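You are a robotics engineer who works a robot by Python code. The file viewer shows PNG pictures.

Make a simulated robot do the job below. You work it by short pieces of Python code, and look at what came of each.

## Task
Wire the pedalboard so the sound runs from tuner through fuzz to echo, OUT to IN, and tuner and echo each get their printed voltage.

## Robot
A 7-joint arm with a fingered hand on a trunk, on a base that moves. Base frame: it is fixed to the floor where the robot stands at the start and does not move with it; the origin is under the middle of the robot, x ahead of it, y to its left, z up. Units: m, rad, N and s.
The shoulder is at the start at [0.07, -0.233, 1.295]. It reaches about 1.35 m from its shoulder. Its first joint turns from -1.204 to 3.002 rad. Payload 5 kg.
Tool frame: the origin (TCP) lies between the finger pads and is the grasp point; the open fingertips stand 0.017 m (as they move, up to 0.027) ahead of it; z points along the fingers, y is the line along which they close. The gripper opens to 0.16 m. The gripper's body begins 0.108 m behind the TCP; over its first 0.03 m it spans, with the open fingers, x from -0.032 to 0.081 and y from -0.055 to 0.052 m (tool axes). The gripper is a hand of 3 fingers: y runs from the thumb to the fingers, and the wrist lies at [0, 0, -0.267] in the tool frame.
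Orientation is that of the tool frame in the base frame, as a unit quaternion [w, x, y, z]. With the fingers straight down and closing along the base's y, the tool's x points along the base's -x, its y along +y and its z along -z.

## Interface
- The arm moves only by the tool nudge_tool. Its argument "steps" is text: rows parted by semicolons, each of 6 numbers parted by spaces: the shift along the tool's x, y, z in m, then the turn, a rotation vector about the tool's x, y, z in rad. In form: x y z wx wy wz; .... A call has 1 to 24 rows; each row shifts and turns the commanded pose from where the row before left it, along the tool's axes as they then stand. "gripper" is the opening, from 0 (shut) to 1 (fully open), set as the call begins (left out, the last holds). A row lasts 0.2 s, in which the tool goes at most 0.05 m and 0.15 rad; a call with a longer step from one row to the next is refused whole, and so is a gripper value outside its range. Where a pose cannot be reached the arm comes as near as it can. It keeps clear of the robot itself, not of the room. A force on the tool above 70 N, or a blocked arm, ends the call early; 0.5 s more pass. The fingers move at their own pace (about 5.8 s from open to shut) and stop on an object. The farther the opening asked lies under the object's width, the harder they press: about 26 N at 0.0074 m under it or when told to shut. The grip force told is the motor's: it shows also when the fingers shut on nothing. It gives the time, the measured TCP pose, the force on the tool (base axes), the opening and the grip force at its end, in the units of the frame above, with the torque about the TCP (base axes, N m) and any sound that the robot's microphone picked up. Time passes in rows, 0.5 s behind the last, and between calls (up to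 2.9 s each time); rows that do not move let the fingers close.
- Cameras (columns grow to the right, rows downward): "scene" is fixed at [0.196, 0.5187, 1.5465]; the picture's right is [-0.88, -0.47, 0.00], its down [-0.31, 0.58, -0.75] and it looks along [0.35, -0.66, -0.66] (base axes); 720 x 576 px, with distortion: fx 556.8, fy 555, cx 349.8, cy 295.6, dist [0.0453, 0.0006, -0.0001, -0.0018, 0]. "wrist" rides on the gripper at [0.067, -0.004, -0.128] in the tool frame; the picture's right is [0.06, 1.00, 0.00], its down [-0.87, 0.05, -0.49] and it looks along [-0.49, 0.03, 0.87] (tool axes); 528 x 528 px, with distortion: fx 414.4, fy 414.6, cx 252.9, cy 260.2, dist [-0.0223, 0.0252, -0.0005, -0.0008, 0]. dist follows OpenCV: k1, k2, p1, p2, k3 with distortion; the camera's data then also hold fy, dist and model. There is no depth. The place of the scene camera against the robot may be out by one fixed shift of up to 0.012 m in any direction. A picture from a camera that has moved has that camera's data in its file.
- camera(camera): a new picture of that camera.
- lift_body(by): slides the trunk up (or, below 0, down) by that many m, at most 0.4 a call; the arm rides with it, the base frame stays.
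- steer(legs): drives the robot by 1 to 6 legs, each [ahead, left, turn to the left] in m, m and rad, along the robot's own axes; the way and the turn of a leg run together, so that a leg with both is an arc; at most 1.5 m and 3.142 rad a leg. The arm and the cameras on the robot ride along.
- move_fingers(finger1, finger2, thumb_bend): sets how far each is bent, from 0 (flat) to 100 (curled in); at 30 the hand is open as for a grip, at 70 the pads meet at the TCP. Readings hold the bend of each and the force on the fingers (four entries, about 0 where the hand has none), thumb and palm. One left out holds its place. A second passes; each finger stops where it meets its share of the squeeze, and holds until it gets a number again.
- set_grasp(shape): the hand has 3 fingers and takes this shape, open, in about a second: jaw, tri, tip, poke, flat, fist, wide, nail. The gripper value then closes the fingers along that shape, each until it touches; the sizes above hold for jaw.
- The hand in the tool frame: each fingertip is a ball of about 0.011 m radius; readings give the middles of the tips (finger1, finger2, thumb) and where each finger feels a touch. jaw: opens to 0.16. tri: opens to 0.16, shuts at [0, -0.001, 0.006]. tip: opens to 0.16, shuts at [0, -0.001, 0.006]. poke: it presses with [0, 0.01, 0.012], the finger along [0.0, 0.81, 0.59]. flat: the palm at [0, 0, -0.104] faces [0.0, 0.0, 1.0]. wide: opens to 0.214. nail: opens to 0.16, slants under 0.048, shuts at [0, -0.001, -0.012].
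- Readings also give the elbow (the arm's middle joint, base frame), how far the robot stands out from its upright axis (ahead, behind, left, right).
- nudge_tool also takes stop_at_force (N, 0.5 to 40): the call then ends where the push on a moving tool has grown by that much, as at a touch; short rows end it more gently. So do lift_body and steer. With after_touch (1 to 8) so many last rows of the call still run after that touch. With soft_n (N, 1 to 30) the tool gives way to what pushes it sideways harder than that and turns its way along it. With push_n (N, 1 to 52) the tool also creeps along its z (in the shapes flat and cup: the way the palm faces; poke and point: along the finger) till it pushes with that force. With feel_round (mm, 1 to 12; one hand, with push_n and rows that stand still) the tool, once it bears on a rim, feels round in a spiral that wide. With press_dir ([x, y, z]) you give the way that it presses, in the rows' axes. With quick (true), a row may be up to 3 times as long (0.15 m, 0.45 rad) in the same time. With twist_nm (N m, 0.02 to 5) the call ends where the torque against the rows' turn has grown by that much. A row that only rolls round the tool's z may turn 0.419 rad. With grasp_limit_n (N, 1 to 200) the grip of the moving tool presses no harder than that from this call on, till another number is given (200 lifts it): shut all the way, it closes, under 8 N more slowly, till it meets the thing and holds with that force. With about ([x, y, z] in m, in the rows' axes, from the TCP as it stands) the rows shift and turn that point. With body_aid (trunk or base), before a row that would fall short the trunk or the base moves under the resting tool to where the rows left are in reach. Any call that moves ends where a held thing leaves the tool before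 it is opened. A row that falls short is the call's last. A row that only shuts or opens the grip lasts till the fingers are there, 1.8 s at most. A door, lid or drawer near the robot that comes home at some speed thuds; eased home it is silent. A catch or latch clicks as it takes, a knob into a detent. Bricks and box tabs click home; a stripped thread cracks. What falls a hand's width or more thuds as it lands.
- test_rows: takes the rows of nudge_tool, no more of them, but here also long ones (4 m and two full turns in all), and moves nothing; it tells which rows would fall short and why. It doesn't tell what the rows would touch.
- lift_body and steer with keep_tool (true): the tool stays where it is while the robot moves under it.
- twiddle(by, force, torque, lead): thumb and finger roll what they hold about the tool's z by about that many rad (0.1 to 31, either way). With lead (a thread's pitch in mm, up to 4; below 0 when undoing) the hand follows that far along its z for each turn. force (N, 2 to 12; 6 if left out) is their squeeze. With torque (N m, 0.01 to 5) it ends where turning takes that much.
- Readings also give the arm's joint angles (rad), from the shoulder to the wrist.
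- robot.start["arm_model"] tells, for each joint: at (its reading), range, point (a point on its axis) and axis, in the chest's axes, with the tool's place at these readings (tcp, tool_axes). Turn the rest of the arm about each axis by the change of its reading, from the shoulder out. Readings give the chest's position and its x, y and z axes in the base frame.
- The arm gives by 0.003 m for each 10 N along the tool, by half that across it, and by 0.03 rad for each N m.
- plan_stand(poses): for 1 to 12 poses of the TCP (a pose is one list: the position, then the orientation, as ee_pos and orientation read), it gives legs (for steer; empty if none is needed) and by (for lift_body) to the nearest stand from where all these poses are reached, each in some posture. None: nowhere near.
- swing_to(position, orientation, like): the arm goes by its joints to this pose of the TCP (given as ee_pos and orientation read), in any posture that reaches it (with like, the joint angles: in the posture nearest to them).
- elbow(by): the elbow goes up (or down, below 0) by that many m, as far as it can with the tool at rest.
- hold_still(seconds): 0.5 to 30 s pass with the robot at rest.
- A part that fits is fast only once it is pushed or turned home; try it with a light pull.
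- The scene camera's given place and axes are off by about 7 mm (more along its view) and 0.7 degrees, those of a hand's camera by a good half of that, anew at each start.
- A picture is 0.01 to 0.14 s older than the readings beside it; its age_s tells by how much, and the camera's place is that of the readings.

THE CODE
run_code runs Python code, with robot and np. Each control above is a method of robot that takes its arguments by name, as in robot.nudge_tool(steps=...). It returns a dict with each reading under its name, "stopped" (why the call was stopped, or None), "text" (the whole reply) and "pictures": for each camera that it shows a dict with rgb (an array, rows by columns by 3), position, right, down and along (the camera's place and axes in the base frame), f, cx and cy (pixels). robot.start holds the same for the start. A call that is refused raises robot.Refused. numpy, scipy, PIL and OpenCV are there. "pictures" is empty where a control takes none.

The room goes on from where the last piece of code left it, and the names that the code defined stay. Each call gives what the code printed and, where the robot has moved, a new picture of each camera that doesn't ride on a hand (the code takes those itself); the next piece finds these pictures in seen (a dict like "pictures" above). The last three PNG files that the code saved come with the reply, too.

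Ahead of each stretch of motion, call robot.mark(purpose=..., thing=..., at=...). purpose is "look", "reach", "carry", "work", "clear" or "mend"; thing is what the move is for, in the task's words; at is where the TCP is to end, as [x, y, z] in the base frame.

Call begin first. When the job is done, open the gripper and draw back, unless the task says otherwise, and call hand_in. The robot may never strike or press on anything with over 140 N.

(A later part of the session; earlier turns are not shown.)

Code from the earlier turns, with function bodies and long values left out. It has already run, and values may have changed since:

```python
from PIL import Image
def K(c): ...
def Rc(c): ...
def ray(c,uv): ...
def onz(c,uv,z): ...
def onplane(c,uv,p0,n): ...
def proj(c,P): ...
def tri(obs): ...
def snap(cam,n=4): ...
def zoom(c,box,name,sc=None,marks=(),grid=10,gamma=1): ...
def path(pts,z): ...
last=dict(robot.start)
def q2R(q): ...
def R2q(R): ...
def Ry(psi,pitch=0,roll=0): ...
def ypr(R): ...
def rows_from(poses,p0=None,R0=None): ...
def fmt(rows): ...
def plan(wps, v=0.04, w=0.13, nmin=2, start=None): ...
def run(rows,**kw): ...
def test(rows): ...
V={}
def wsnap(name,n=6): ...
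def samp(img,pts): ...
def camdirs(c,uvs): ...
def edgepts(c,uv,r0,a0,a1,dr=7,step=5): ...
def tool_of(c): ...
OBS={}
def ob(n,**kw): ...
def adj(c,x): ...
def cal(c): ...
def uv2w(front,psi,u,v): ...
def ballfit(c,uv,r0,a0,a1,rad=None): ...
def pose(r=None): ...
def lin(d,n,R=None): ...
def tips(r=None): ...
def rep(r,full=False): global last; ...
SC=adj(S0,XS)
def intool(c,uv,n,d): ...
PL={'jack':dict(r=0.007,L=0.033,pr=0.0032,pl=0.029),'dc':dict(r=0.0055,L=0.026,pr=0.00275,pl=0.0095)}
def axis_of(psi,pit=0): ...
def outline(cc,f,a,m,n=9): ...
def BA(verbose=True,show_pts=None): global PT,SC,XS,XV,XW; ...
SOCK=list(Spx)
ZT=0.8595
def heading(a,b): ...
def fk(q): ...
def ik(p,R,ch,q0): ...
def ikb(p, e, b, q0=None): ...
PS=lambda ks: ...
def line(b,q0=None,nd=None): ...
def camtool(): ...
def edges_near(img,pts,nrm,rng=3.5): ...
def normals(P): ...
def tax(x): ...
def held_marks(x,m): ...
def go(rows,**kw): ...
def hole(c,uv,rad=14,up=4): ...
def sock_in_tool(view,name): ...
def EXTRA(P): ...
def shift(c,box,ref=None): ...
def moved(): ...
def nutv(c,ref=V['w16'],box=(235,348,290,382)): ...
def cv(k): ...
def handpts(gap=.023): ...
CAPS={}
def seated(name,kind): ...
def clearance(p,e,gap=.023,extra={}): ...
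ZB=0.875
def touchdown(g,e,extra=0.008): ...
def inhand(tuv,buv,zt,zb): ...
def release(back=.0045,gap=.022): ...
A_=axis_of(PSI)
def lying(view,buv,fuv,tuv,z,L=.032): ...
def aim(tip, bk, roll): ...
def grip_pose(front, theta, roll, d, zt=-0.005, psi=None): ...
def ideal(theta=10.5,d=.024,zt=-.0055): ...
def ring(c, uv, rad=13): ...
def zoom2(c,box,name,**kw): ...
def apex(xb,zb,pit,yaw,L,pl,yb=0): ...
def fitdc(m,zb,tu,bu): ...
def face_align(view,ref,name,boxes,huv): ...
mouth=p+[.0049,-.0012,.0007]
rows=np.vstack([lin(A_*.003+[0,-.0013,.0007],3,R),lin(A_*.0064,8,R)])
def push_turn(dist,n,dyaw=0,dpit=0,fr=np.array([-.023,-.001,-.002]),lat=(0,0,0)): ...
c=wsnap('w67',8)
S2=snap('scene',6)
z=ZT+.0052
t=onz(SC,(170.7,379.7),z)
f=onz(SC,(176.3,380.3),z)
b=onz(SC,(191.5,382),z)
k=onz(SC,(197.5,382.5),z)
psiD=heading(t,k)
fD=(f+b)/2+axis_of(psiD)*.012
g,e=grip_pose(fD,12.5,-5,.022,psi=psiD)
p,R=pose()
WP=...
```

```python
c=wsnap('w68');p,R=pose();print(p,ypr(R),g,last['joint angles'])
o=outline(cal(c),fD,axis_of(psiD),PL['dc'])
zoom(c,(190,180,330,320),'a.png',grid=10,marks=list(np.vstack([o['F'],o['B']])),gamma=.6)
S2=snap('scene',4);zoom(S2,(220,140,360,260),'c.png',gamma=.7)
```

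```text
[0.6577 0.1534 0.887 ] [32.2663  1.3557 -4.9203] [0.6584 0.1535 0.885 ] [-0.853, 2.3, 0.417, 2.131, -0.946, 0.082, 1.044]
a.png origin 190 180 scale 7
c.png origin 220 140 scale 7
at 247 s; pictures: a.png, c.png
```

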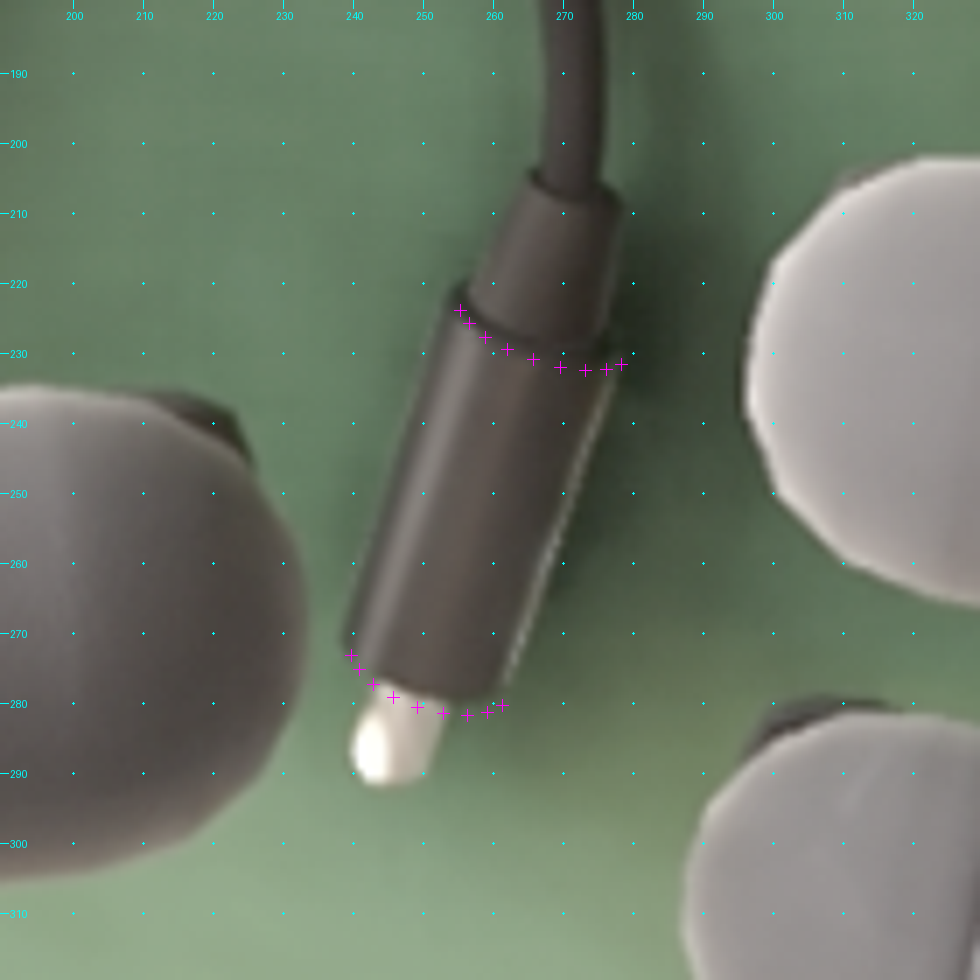

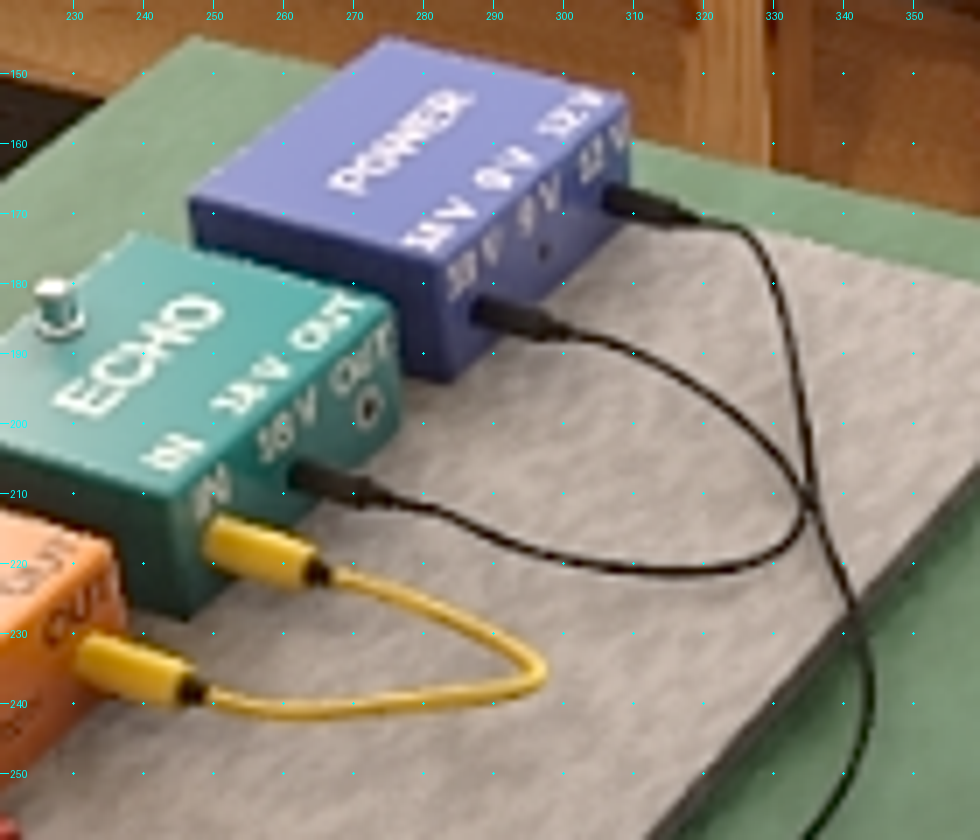

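```python
fD,psiD=lying('w68',(266.2,225.7),(250,273.5),(245.3,289),ZT+.0052,L=.024)
g,e=grip_pose(fD,12,-5,.0228,psi=psiD); g[2]=0.8645
r=touchdown(g,e)
c=wsnap('w69');p,R=pose();print(p,ypr(R),g)
zoom(c,(195,205,335,345),'a.png',grid=10,marks=ideal(12.5,.022,-.005),gamma=.55)
```

```text
[0.6567 0.1526 0.8647] [0.6789 0.1605 0.8647] [0.6866 0.1635 0.8647] psi 20.0510407872875 19.631378334303175 L 0.02357721222791629 0.03182066075742873
t 249.6 p [0.6582 0.1562 0.8603] ypr [32.16  0.78 -4.78] F [-0.3, 0.0, 0.0] T [-0.03, -0.02, 0.01] gap 0.0194 gf 0.0 ff [0.1, 0.2, 0.2, 0.0, 0.0, 0.0] STOP: stopped in row 11: the force on the tool changed by as much as was asked; the commanded pose now lies on the row's line, as far along as the tool got
   stops so far : 1
[0.6581 0.1547 0.8605] [32.173   0.8383 -4.7602] [0.6577 0.1526 0.8645]
a.png origin 195 205 scale 7
at 250 s; pictures: scene, a.png
```

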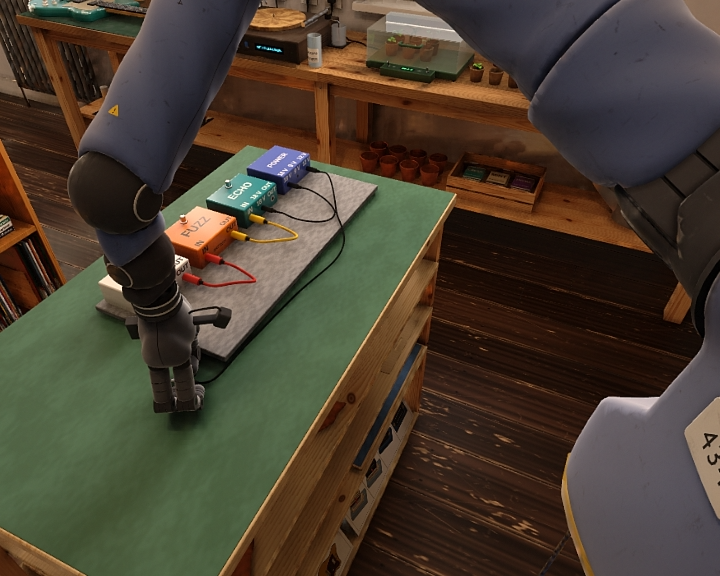

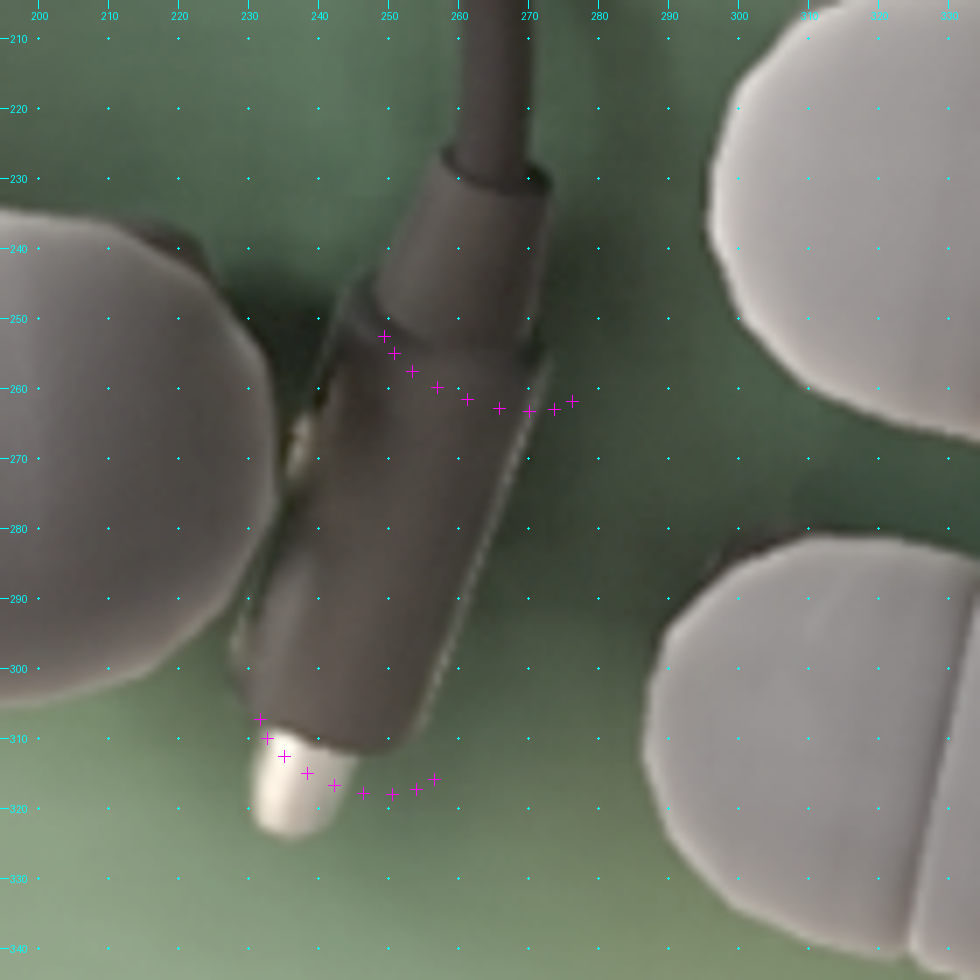

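```python
r=run(np.array([[.0014,-.0007,-.0005,0,0,0],[.0013,-.0007,.0003,0,0,0]]))
c=wsnap('w70');p,R=pose();print(p,ypr(R),g)
zoom(c,(195,205,335,345),'a.png',grid=10,marks=ideal(12.5,.022,-.005),gamma=.55)
```

```text
t 250.2 p [0.658  0.1532 0.861 ] ypr [32.27  0.79 -4.78] F [0.7, 0.3, 0.5] T [0.01, -0.01, -0.01] gap 0.0194 gf 0.0 ff [0.0, 0.5, 0.0, 0.0, 0.0, 0.1] STOP: 
   touch : [None, [-0.0143, 0.0209, -0.001], None]
   stops so far : 1
[0.6568 0.1527 0.8608] [32.1925  0.7946 -4.8222] [0.6577 0.1526 0.8645]
a.png origin 195 205 scale 7
at 250 s; pictures: scene, a.png
```

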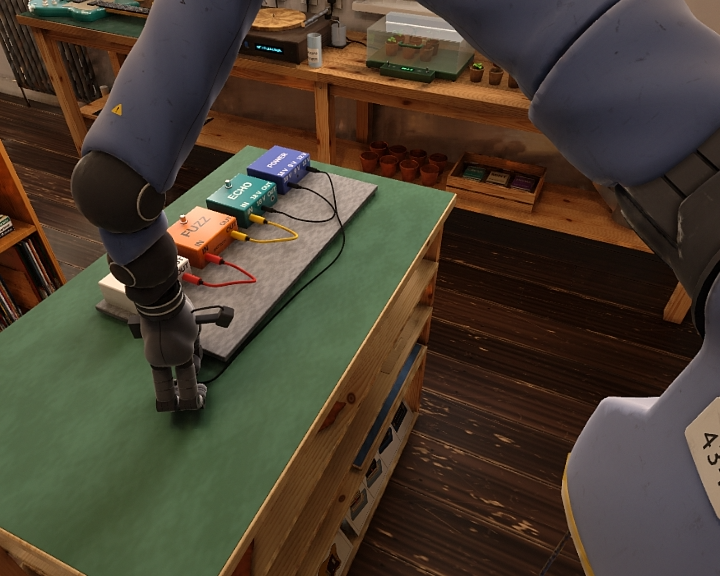

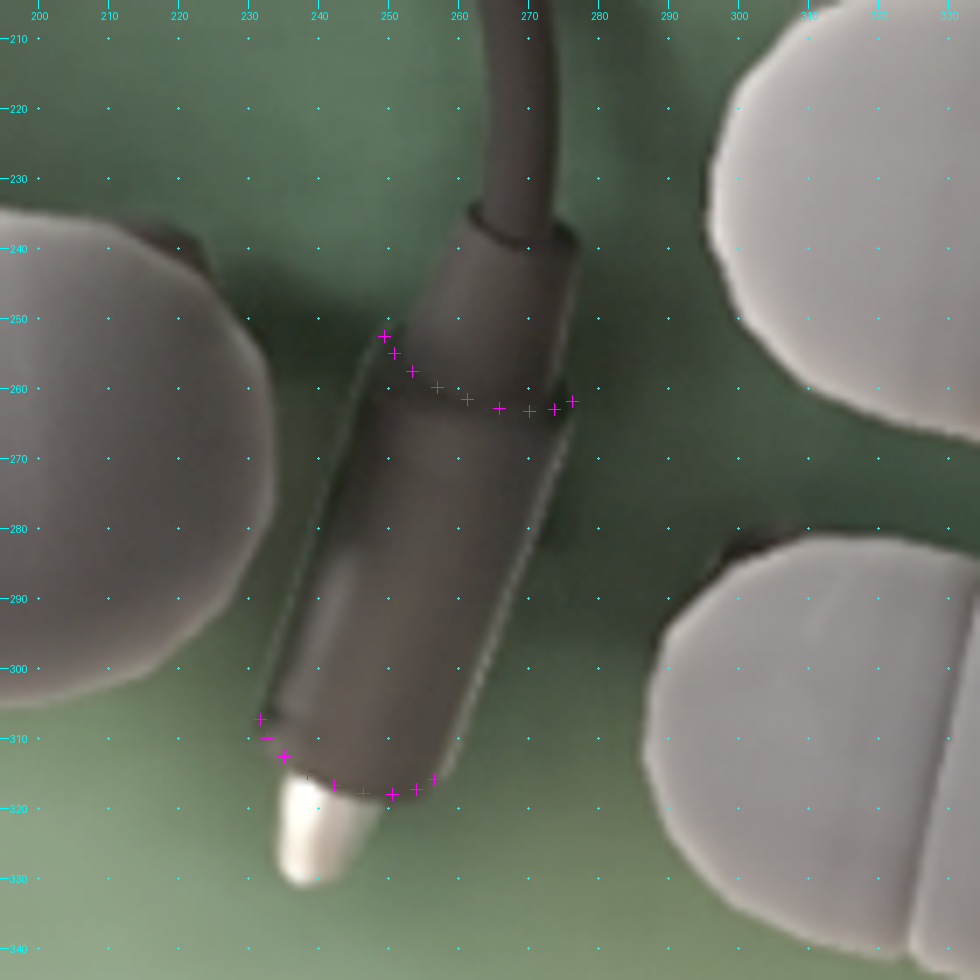

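```python
r=run(np.zeros((4,6)),gripper=0,grasp_limit_n=7,push_n=3); tips()
c=wsnap('w71');p,R=pose();print(p,ypr(R))
zoom(c,(195,205,335,345),'a.png',grid=10,marks=ideal(12.5,.022,-.005),gamma=.5)
```

```text
t 252.5 p [0.6581 0.1525 0.8612] ypr [32.27  0.79 -4.78] F [0.2, 0.0, 4.6] T [0.02, -0.02, -0.03] gap 0.0 gf 6.6 ff [2.0, 5.1, 0.0, 0.0, 10.5, 0.0] STOP: 
   mean force : [-0.09, -0.58, 2.22]
   touch : [[0.0079, 0.0028, -0.0071], [-0.0129, 0.0004, -0.0052], [-0.0031, -0.0063, -0.0059]]
   stops so far : 1
tips [[0.015, 0.0087, -0.0119], [-0.0142, 0.0092, -0.0121], [-0.0002, -0.0152, -0.0135]] bend [75.0, 75.0, 60.0]
[0.6573 0.1522 0.8597] [32.0816  0.8016 -4.8389]
a.png origin 195 205 scale 7
at 252 s; pictures: scene, a.png
```

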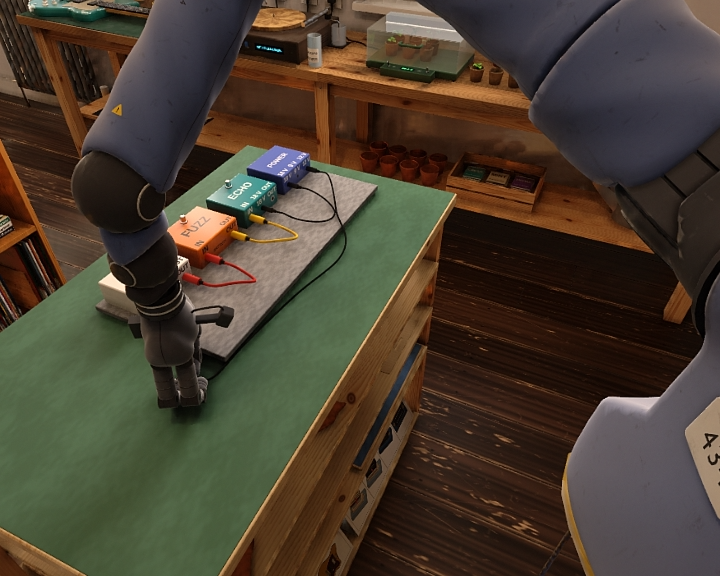

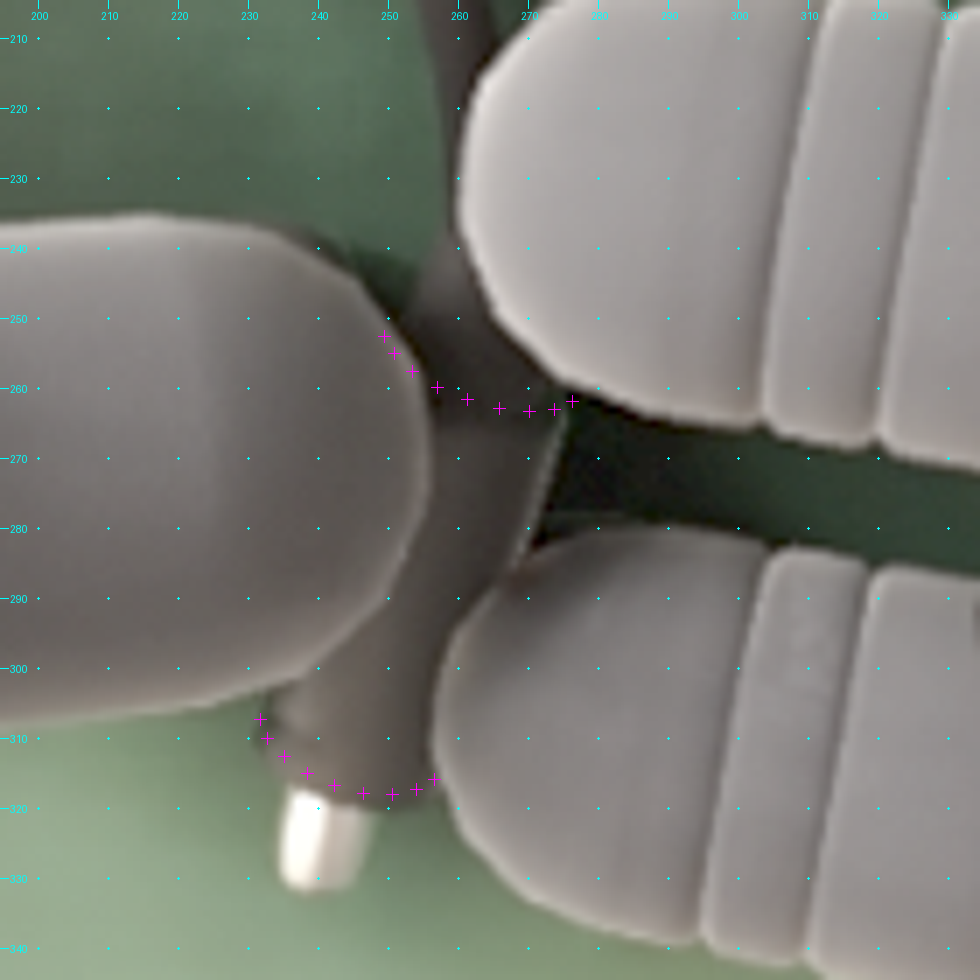

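```python
import inspect
p,R=pose(); print(p,ypr(R)); print(PT['T_12'],A_)
```

```text
[0.6573 0.1522 0.8597] [32.0816  0.8016 -4.8389]
[0.8034 0.0266 0.8932] [0.9998 0.0193 0.    ]
at 252 s; pictures: none, as the robot has not moved
```

```python
CT=camtool()
tip,bk,th,pi_=fitdc([265,319.5,332],-0.0052,240.5,261); print(tip,bk,th,pi_)
for roll in (-5,-8,-12,-15):
    e=aim(tip,bk,roll); R=Ry(*e); mouth=PT['T_12']-R@tip; home=mouth+A_*.0098
    print(np.round(e,1),mouth,clearance(home,e,.009)); print('   open',clearance(home-A_*.003,e,.017))
zoom(V['w71'],(160,180,360,380),'a.png')
c=snap('scene',4); zoom(c,(40,100,440,420),'b.png',grid=40)
print(CAPS.keys())
```

```text
fit [ 0.0012 -4.8642] [ 0.17 -0.54  0.36]
tip [-0.0333 -0.0062 -0.0023] back [ 0.0012 -0.0006 -0.0052] len 0.035 yaw 9.11 pitch -4.75
[-0.0333 -0.0062 -0.0023] [ 0.0012 -0.0006 -0.0052] 9.11221541639975 -4.748100834380993
[10.6 -4.  -5. ] [0.7699 0.0264 0.8881] tuner 2.2(f20), board 14.9(f10), T_OUT 0.3(th0), T_OUTcord 7.1(th0)
   open tuner 5.9(f20), board 14.5(f10), T_OUT -0.8(th0), T_OUTcord 4.8(th0)
[10.8 -3.5 -8. ] [0.7699 0.0261 0.888 ] tuner 2.2(f20), board 14.2(f10), T_OUT 2.3(th0), T_OUTcord 8.8(th0)
   open tuner 5.9(f20), board 13.6(f10), T_OUT 1.1(th0), T_OUTcord 6.5(th0)
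[ 11.   -2.8 -12. ] [0.7699 0.0257 0.888 ] tuner 2.2(f20), board 13.2(f10), T_OUT 4.8(th0), T_OUTcord 11.0(th0)
   open tuner 5.9(f20), board 12.4(f10), T_OUT 3.6(th0), T_OUTcord 8.9(th0)
[ 11.1  -2.3 -15. ] [0.7699 0.0255 0.8881] tuner 2.2(f20), board 11.9(f10), T_OUT 6.6(th0), T_OUTcord 12.6(th0)
   open tuner 5.9(f20), board 10.8(f10), T_OUT 5.5(th0), T_OUTcord 10.5(th0)
a.png origin 160 180 scale 5
b.png origin 40 100 scale 2
dict_keys(['T_OUT', 'T_OUTcord', 'F_IN', 'F_INcord', 'E_IN', 'E_INcord', 'F_OUT', 'F_OUTcord', 'E_18', 'E_18cord', 'P_18', 'P_18cord', 'P_12', 'P_12cord'])
at 252 s; pictures: a.png, b.png
```

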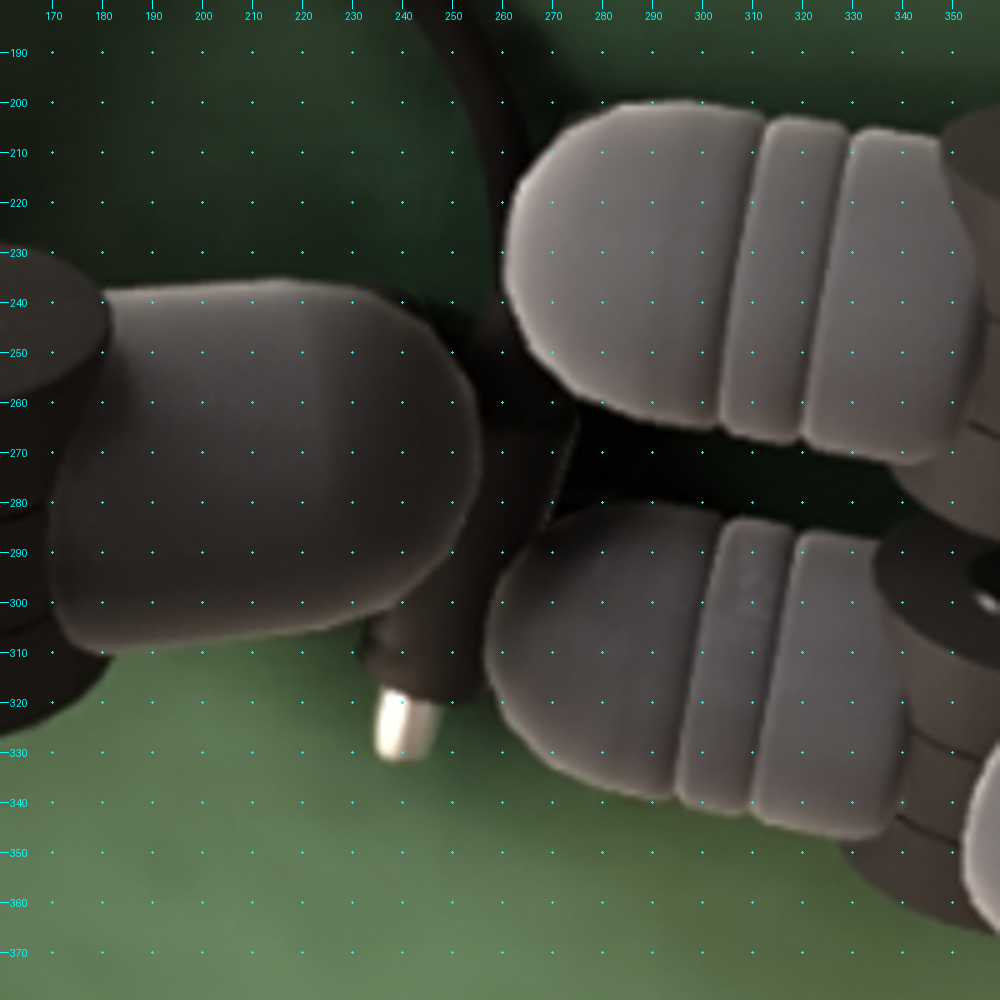

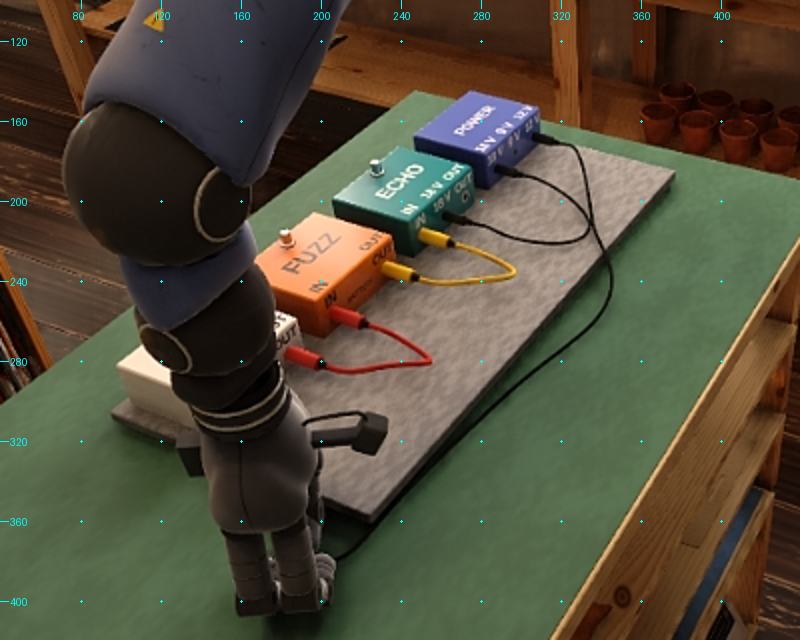

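```python
e=aim(tip,bk,-12); R=Ry(*e); mouth=PT['T_12']-R@tip; pre=mouth-A_*.028+[0,0,.002]
p0,R0=pose()
rows=[np.r_[R0.T@[0,0,d],0,0,0] for d in (.004,.008,.008,.012)]
p1=p0+[0,0,.032]
rows+=list(plan([(p1+[.008,-.022,.027],(28,0,-6)),(pre+[-.028,.035,.030],(15,-2,-11)),(pre,e)],v=.022,start=(p1,R0)))
robot.mark(purpose='carry',thing='power lead plug to the tuner 12 V socket',at=pre.tolist())
r=go(rows); print(len(rows),pre,pose()[0],ypr(pose()[1]))
c=wsnap('w72'); Image.fromarray(c['rgb']).resize((1056,1056),Image.BICUBIC).save('a.png')
zoom(c,(140,230,360,450),'b.png',marks=proj(cal(c),np.array([PT[k] for k in PT if k.startswith('T_')])))
print([k for k in PT if k.startswith('T_')])
```

```text
t 255.7 p [0.7424 0.0268 0.8906] ypr [ 11.12  -2.52 -12.12] F [-1.0, -0.1, -0.5] T [-0.02, -0.01, 0.0] gap 0.0 gf 6.7 ff [1.8, 5.2, 0.0, 0.0, 10.3, 0.1] STOP: 
   touch : [[0.0087, 0.0024, -0.0065], [-0.0121, 0.0018, -0.0064], [-0.004, -0.0055, -0.0065]]
   stops so far : 1
14 [0.7419 0.0252 0.89  ] [0.7425 0.0252 0.8902] [ 11.0319  -2.575  -12.2795]
b.png origin 140 230 scale 5
['T_IN', 'T_12', 'T_OUT']
at 256 s; pictures: scene, a.png, b.png
```

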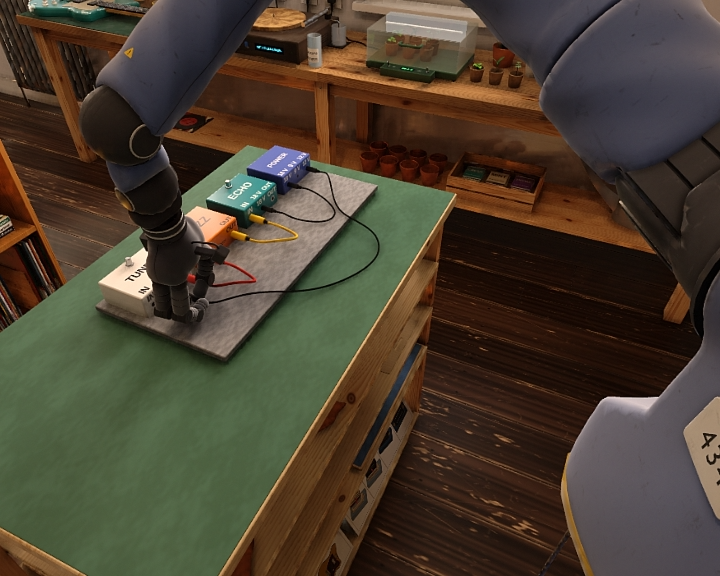

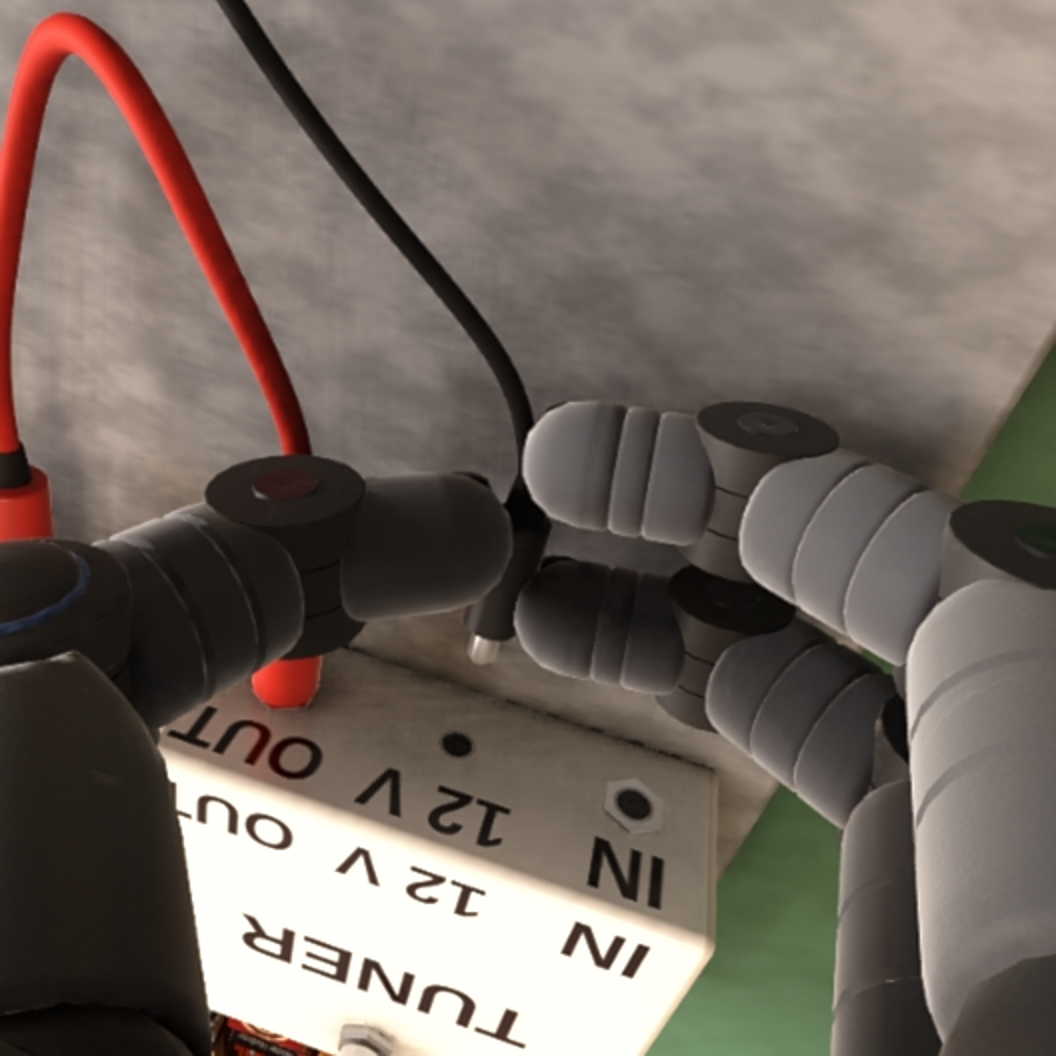

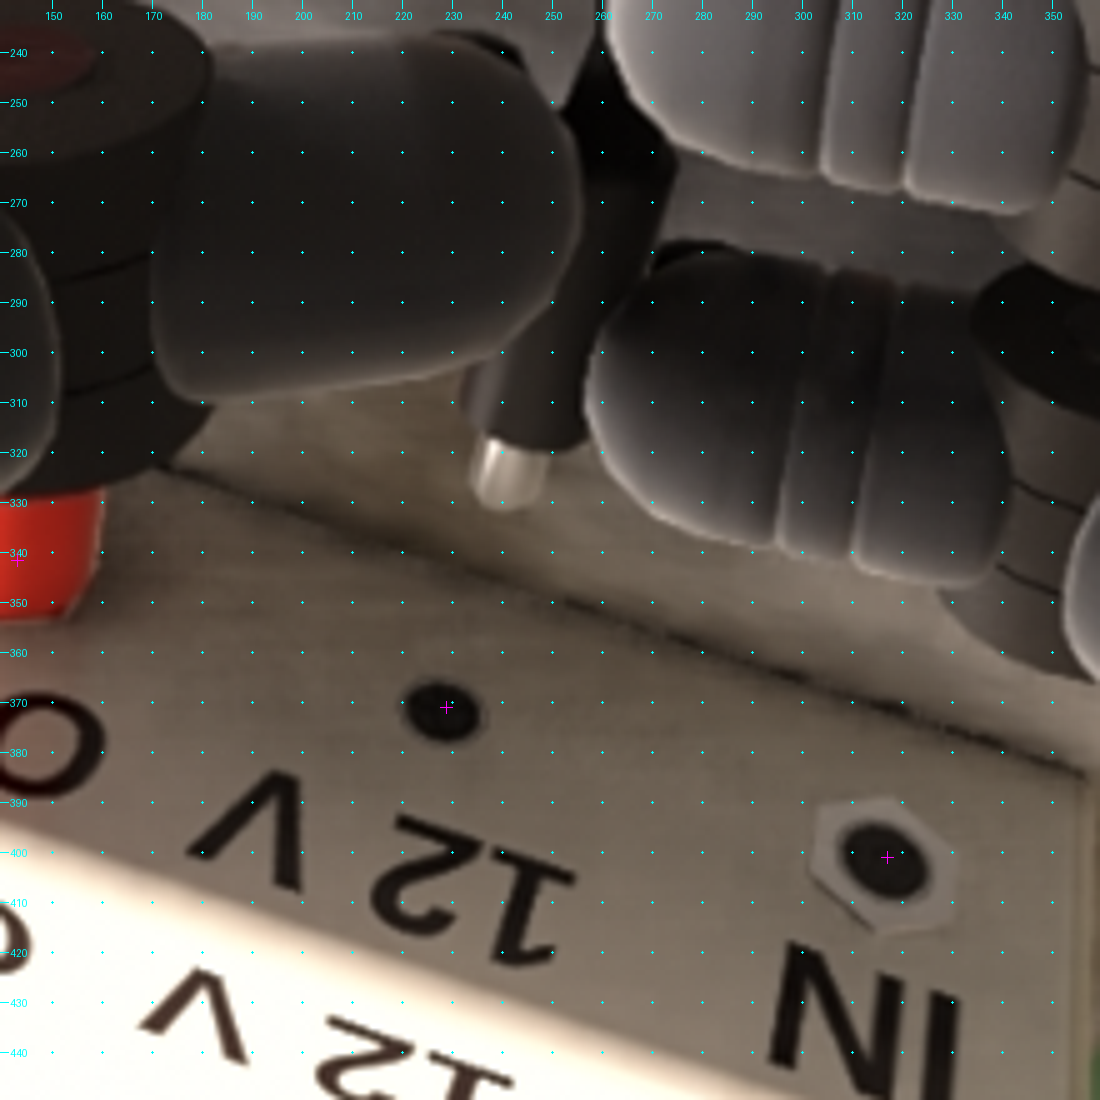

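```python
h1=hole(c,(228,372)); h2=hole(c,(316.5,401.5)); print(h1,h2,ring(c,(228,372)))
ob('T_12',w72=(*h1[0],.25)); ob('T_IN',w72=(*h2[0],.25))
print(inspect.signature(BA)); print(OBS['T_12'],OBS['T_IN'])
BA(False,show_pts=['T_12','T_IN','T_OUT'])
CT=camtool()
zoom(c,(215,240,295,345),'a.png',grid=5,gamma=.55)
zoom(c,(205,350,255,395),'b.png',grid=5,gamma=.7)
```

```text
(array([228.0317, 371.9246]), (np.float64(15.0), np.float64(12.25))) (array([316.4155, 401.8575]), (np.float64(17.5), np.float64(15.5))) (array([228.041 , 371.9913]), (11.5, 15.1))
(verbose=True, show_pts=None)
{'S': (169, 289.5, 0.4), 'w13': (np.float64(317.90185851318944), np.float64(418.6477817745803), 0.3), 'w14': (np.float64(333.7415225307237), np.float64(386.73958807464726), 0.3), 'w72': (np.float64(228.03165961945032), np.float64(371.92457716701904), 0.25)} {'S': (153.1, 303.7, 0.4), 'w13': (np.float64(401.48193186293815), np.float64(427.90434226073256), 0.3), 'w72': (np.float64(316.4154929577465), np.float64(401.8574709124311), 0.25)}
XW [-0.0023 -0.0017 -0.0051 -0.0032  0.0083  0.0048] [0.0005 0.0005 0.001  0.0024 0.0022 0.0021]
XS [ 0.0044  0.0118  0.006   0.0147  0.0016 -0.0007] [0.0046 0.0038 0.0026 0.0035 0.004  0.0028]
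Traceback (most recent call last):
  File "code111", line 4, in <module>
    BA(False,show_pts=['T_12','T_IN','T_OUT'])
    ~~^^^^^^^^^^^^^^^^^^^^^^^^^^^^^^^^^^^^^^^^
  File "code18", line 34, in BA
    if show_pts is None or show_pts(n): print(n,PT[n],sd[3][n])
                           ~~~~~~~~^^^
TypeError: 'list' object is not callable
at 256 s; pictures: none, as the robot has not moved
```

```python
BA(False,show_pts=lambda n:n.startswith('T_'))
CT=camtool()
zoom(c,(215,240,295,345),'a.png',grid=5,gamma=.55)
print(PT['T_12'],sock_in_tool('w72','T_12'))
for k in SOCK: print(k,PT[k])
```

```text
XW [-0.0023 -0.0017 -0.0051 -0.0032  0.0083  0.0048] [0.0005 0.0005 0.001  0.0024 0.0022 0.0021]
XS [ 0.0044  0.0118  0.006   0.0147  0.0016 -0.0007] [0.0046 0.0038 0.0026 0.0035 0.004  0.0028]
T_IN [0.8026 0.0666 0.8933] [0.0007 0.0006 0.0009]
T_12 [0.8035 0.0266 0.8933] [0.0007 0.0005 0.0009]
T_OUT [ 0.8042 -0.0135  0.8933] [0.0007 0.0005 0.0009]
a.png origin 215 240 scale 10
[0.8035 0.0266 0.8933] [-0.0604 -0.0103  0.0016]
T_IN [0.8026 0.0666 0.8933]
T_12 [0.8035 0.0266 0.8933]
T_OUT [ 0.8042 -0.0135  0.8933]
F_IN [ 0.8055 -0.0771  0.8933]
F_OUT [ 0.8068 -0.1573  0.8932]
E_IN [ 0.8082 -0.2211  0.8932]
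E_18 [ 0.8089 -0.2611  0.8933]
E_OUT [ 0.81   -0.3012  0.8933]
P_18 [ 0.811  -0.365   0.8932]
P_9 [ 0.812  -0.4049  0.8932]
P_12 [ 0.8128 -0.445   0.8933]
at 256 s; pictures: a.png
```

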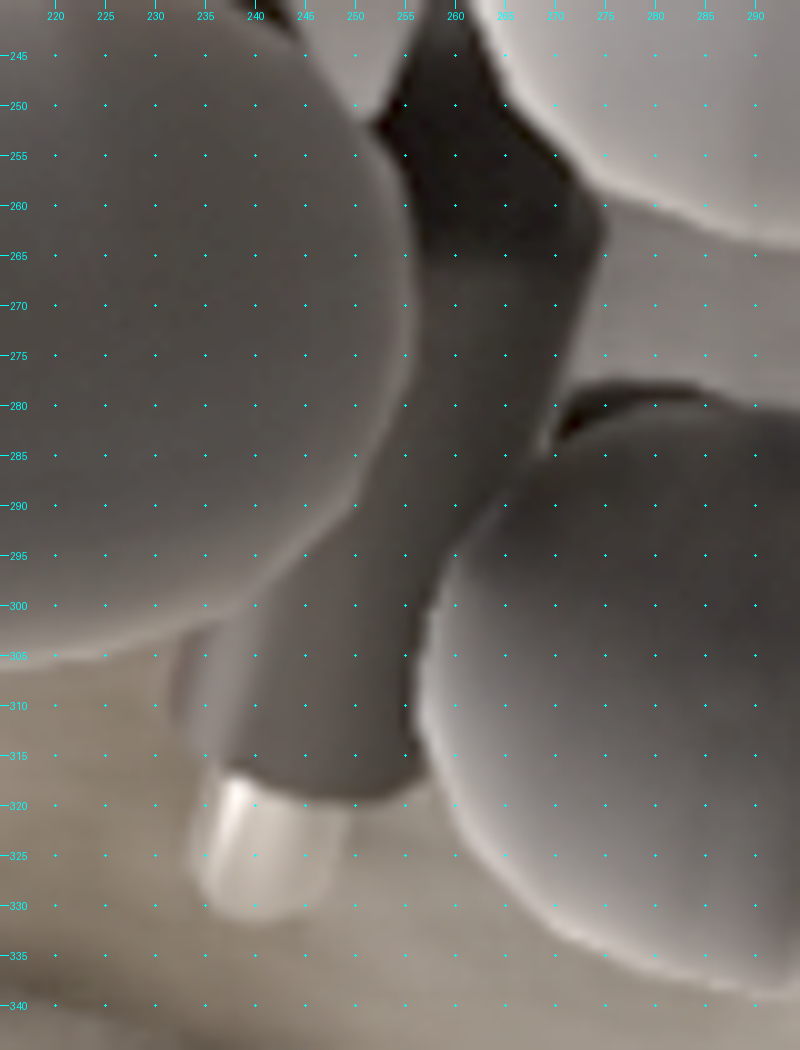

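```python
tip,bk,th,pi_=fitdc([265.5,319.8,331.7],-0.005,240.8,260.8)
e=aim(tip,bk,-12); s=sock_in_tool('w72','T_12'); p,R=c['p'],c['R']
mouth=p+R@s-Ry(*e)@tip; print(e,mouth)
tgt=mouth-A_*.004
robot.mark(purpose='carry',thing='power lead plug to the tuner 12 V socket',at=tgt.tolist())
r=go(plan([(tgt,e)],v=.006,start=(p,R)),grasp_limit_n=13)
c=wsnap('w73'); print(c['p'],ypr(c['R']))
a=(tip-bk)/np.linalg.norm(tip-bk)
zoom(c,(205,245,295,360),'a.png',grid=5,gamma=.55,marks=np.vstack([proj(CT,tip),proj(CT,tip+a*.004),proj(cal(c),PT['T_12'])]))
Image.fromarray(c['rgb']).resize((1056,1056),Image.BICUBIC).save('b.png')
```

```text
fit [ 0.0009 -5.2798] [ 0.24 -0.77  0.52]
tip [-0.0336 -0.006  -0.0019] back [ 0.0008 -0.0007 -0.005 ] len 0.035 yaw 8.86 pitch -5.16
(np.float64(10.819980675253413), np.float64(-3.2604323264378015), -12) [0.7699 0.0256 0.8886]
t 257.0 p [0.7655 0.0265 0.8885] ypr [ 10.97  -3.37 -11.86] F [0.5, 0.5, 0.4] T [0.01, 0.0, -0.01] gap 0.0 gf 12.9 ff [3.0, 7.6, 0.0, 0.0, 14.3, 0.1] STOP: 
   touch : [[0.0092, 0.0027, -0.0071], [-0.0117, 0.0016, -0.0048], [-0.0041, -0.0053, -0.0049]]
   stops so far : 1
[0.7642 0.0257 0.8869] [ 10.9331  -3.3926 -11.8611]
a.png origin 205 245 scale 9
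at 257 s; pictures: scene, a.png, b.png
```

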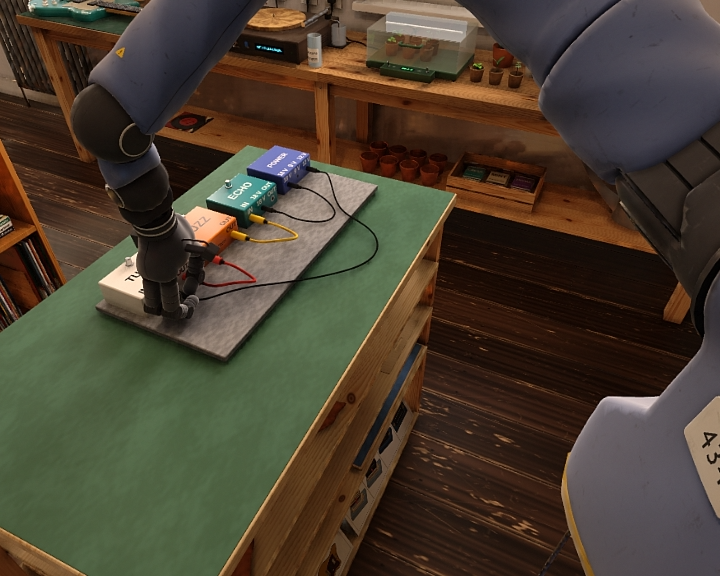

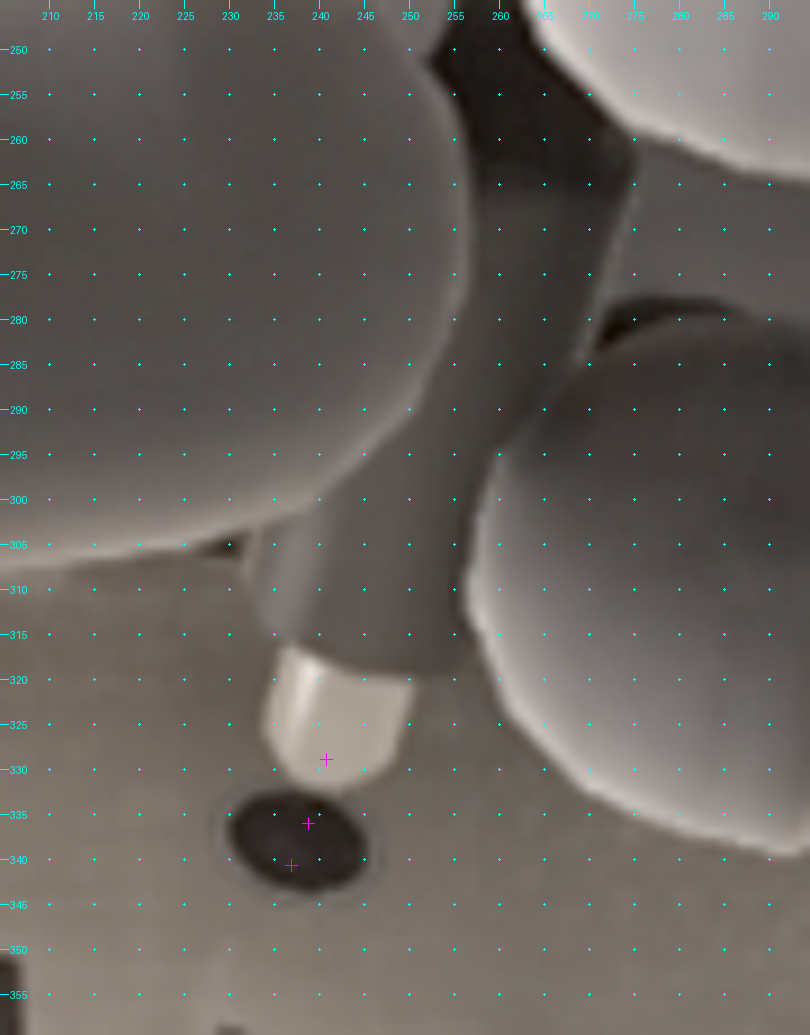

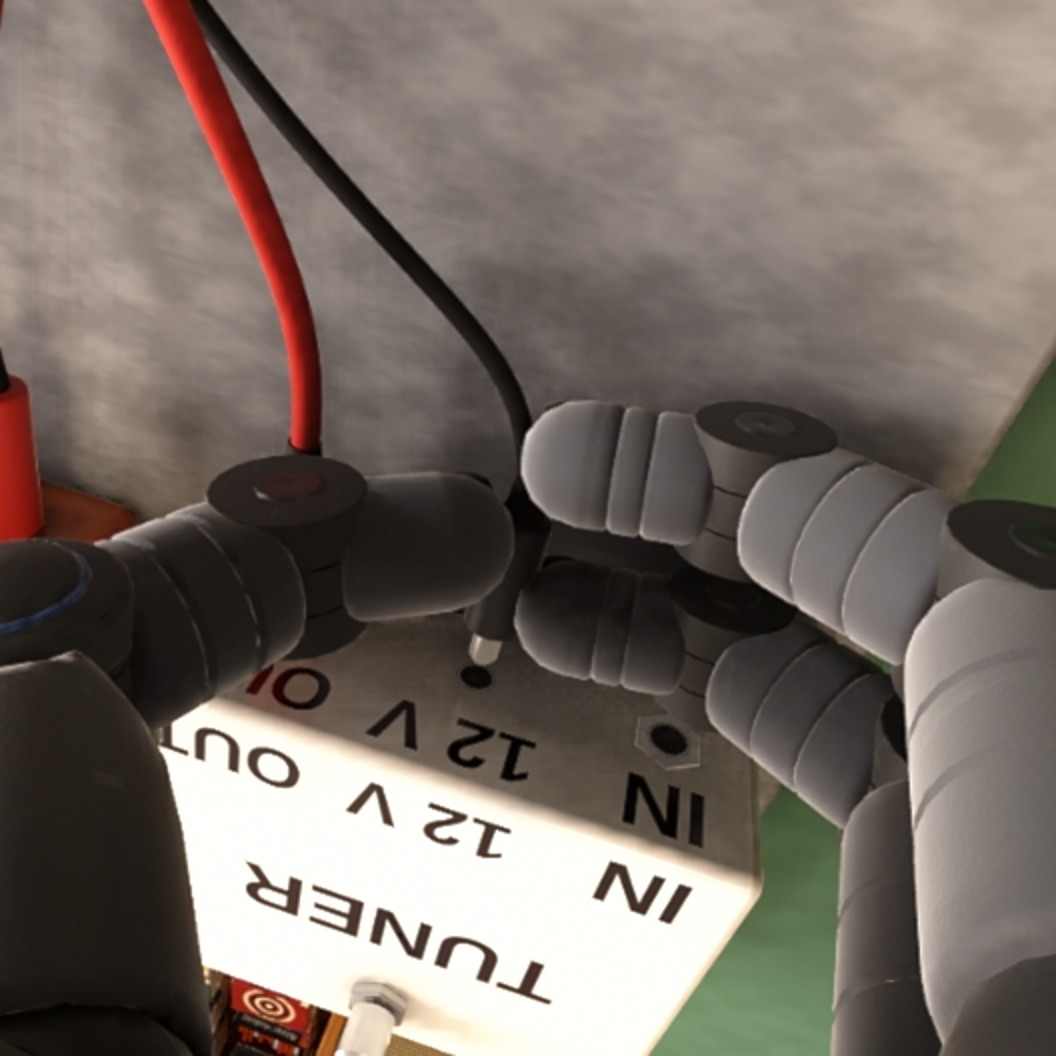

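```python
h1=hole(c,(237.7,338),rad=10); h2=hole(c,(333.5,369.5)); print(h1,h2,ring(c,(237.7,338),10))
ob('T_12',w73=(*h1[0],.3)); ob('T_IN',w73=(*h2[0],.25))
BA(False,show_pts=lambda n:n.startswith('T_')); CT=camtool()
s1=sock_in_tool('w73','T_12')
s2=face_align('w73','w72','T_12',[(180,347,270,385),(305,385,358,425),(225,333,250,348),(225,385,270,395)],h1[0])
for zb in (-.0046,-.005):
    tip,bk,th,pi_=fitdc([265.7,319.8,332],zb,241.3,261.2); a=(tip-bk)/np.linalg.norm(tip-bk)
    print(zb,c['R']@(s1-tip),c['R']@(s2-tip),c['R']@a)
print(XV['w72'],XV['w73'])
```

```text
(array([237.7228, 337.9682]), (np.float64(15.75), np.float64(11.75))) (array([333.8987, 369.4079]), (np.float64(18.5), np.float64(15.25))) (array([237.7102, 337.8884]), (11.6, 15.7))
XW [-0.0023 -0.0017 -0.0051 -0.0034  0.0083  0.005 ] [0.0005 0.0005 0.001  0.0024 0.0022 0.0021]
XS [ 0.0049  0.0118  0.0061  0.0148  0.0019 -0.0003] [0.0046 0.0038 0.0025 0.0035 0.004  0.0027]
T_IN [0.8024 0.0665 0.8931] [0.0007 0.0005 0.0009]
T_12 [0.8033 0.0265 0.8932] [0.0007 0.0005 0.0009]
T_OUT [ 0.8041 -0.0135  0.8932] [0.0007 0.0005 0.0009]
align [-0.0002  0.0009 -0.0002 -0.0004  0.0007  0.0015] 0.183 [[237.6866 338.0421]]
fit [ 0.0006 -5.0885] [ 0.19 -0.62  0.42]
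tip [-0.0339 -0.0058 -0.0016] back [ 0.0005 -0.0005 -0.0046] len 0.035 yaw 8.78 pitch -4.97
-0.0046 [ 0.0044 -0.0003  0.0009] [ 0.0044 -0.0003  0.0008] [0.9997 0.0234 0.0048]
fit [ 0.0008 -5.2597] [ 0.18 -0.6   0.41]
tip [-0.0336 -0.0058 -0.0019] back [ 0.0008 -0.0005 -0.005 ] len 0.0349 yaw 8.75 pitch -5.14
-0.005 [ 0.0047 -0.0003  0.0006] [ 0.0047 -0.0003  0.0006] [0.9997 0.0233 0.0018]
[ 0.0002 -0.0004  0.0001 -0.0001 -0.0001 -0.0001] [-0.0002  0.0008 -0.0001  0.0002  0.0001  0.    ]
at 257 s; pictures: none, as the robot has not moved
```

```python
R=c['R']; 
robot.mark(purpose='work',thing='push the power plug into the tuner 12 V socket',at=(c['p']+A_*.015+[0,-.0004,.0007]).tolist())
rows=list(lin(A_*.003+[0,-.0004,.0007],2,R))+list(lin(A_*.0112,14,R))
r=go(rows,stop_at_force=5.5)
c=wsnap('w74'); print(c['p'],ypr(c['R']))
zoom(c,(205,245,295,360),'a.png',grid=5,gamma=.55)
Image.fromarray(c['rgb']).resize((1056,1056),Image.BICUBIC).save('b.png')
```

```text
t 260.2 p [0.7761 0.0258 0.8884] ypr [ 11.08  -3.37 -11.75] F [0.5, -1.4, -0.9] T [-0.01, 0.01, -0.01] gap 0.0 gf 12.7 ff [3.7, 7.6, 0.1, 0.1, 14.2, 0.0] STOP: stopped in row 14: the force on the tool changed by as much as was asked; the commanded pose now lies on the row's line, as far along as the tool got
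   touch : [[0.0089, 0.0035, -0.0062], [-0.0108, 0.0024, -0.0041], [-0.0041, -0.0059, -0.0047]]
   stops so far : 1
[0.7752 0.0246 0.889 ] [ 11.0008  -3.4496 -11.851 ]
a.png origin 205 245 scale 9
at 260 s; pictures: scene, a.png, b.png
```

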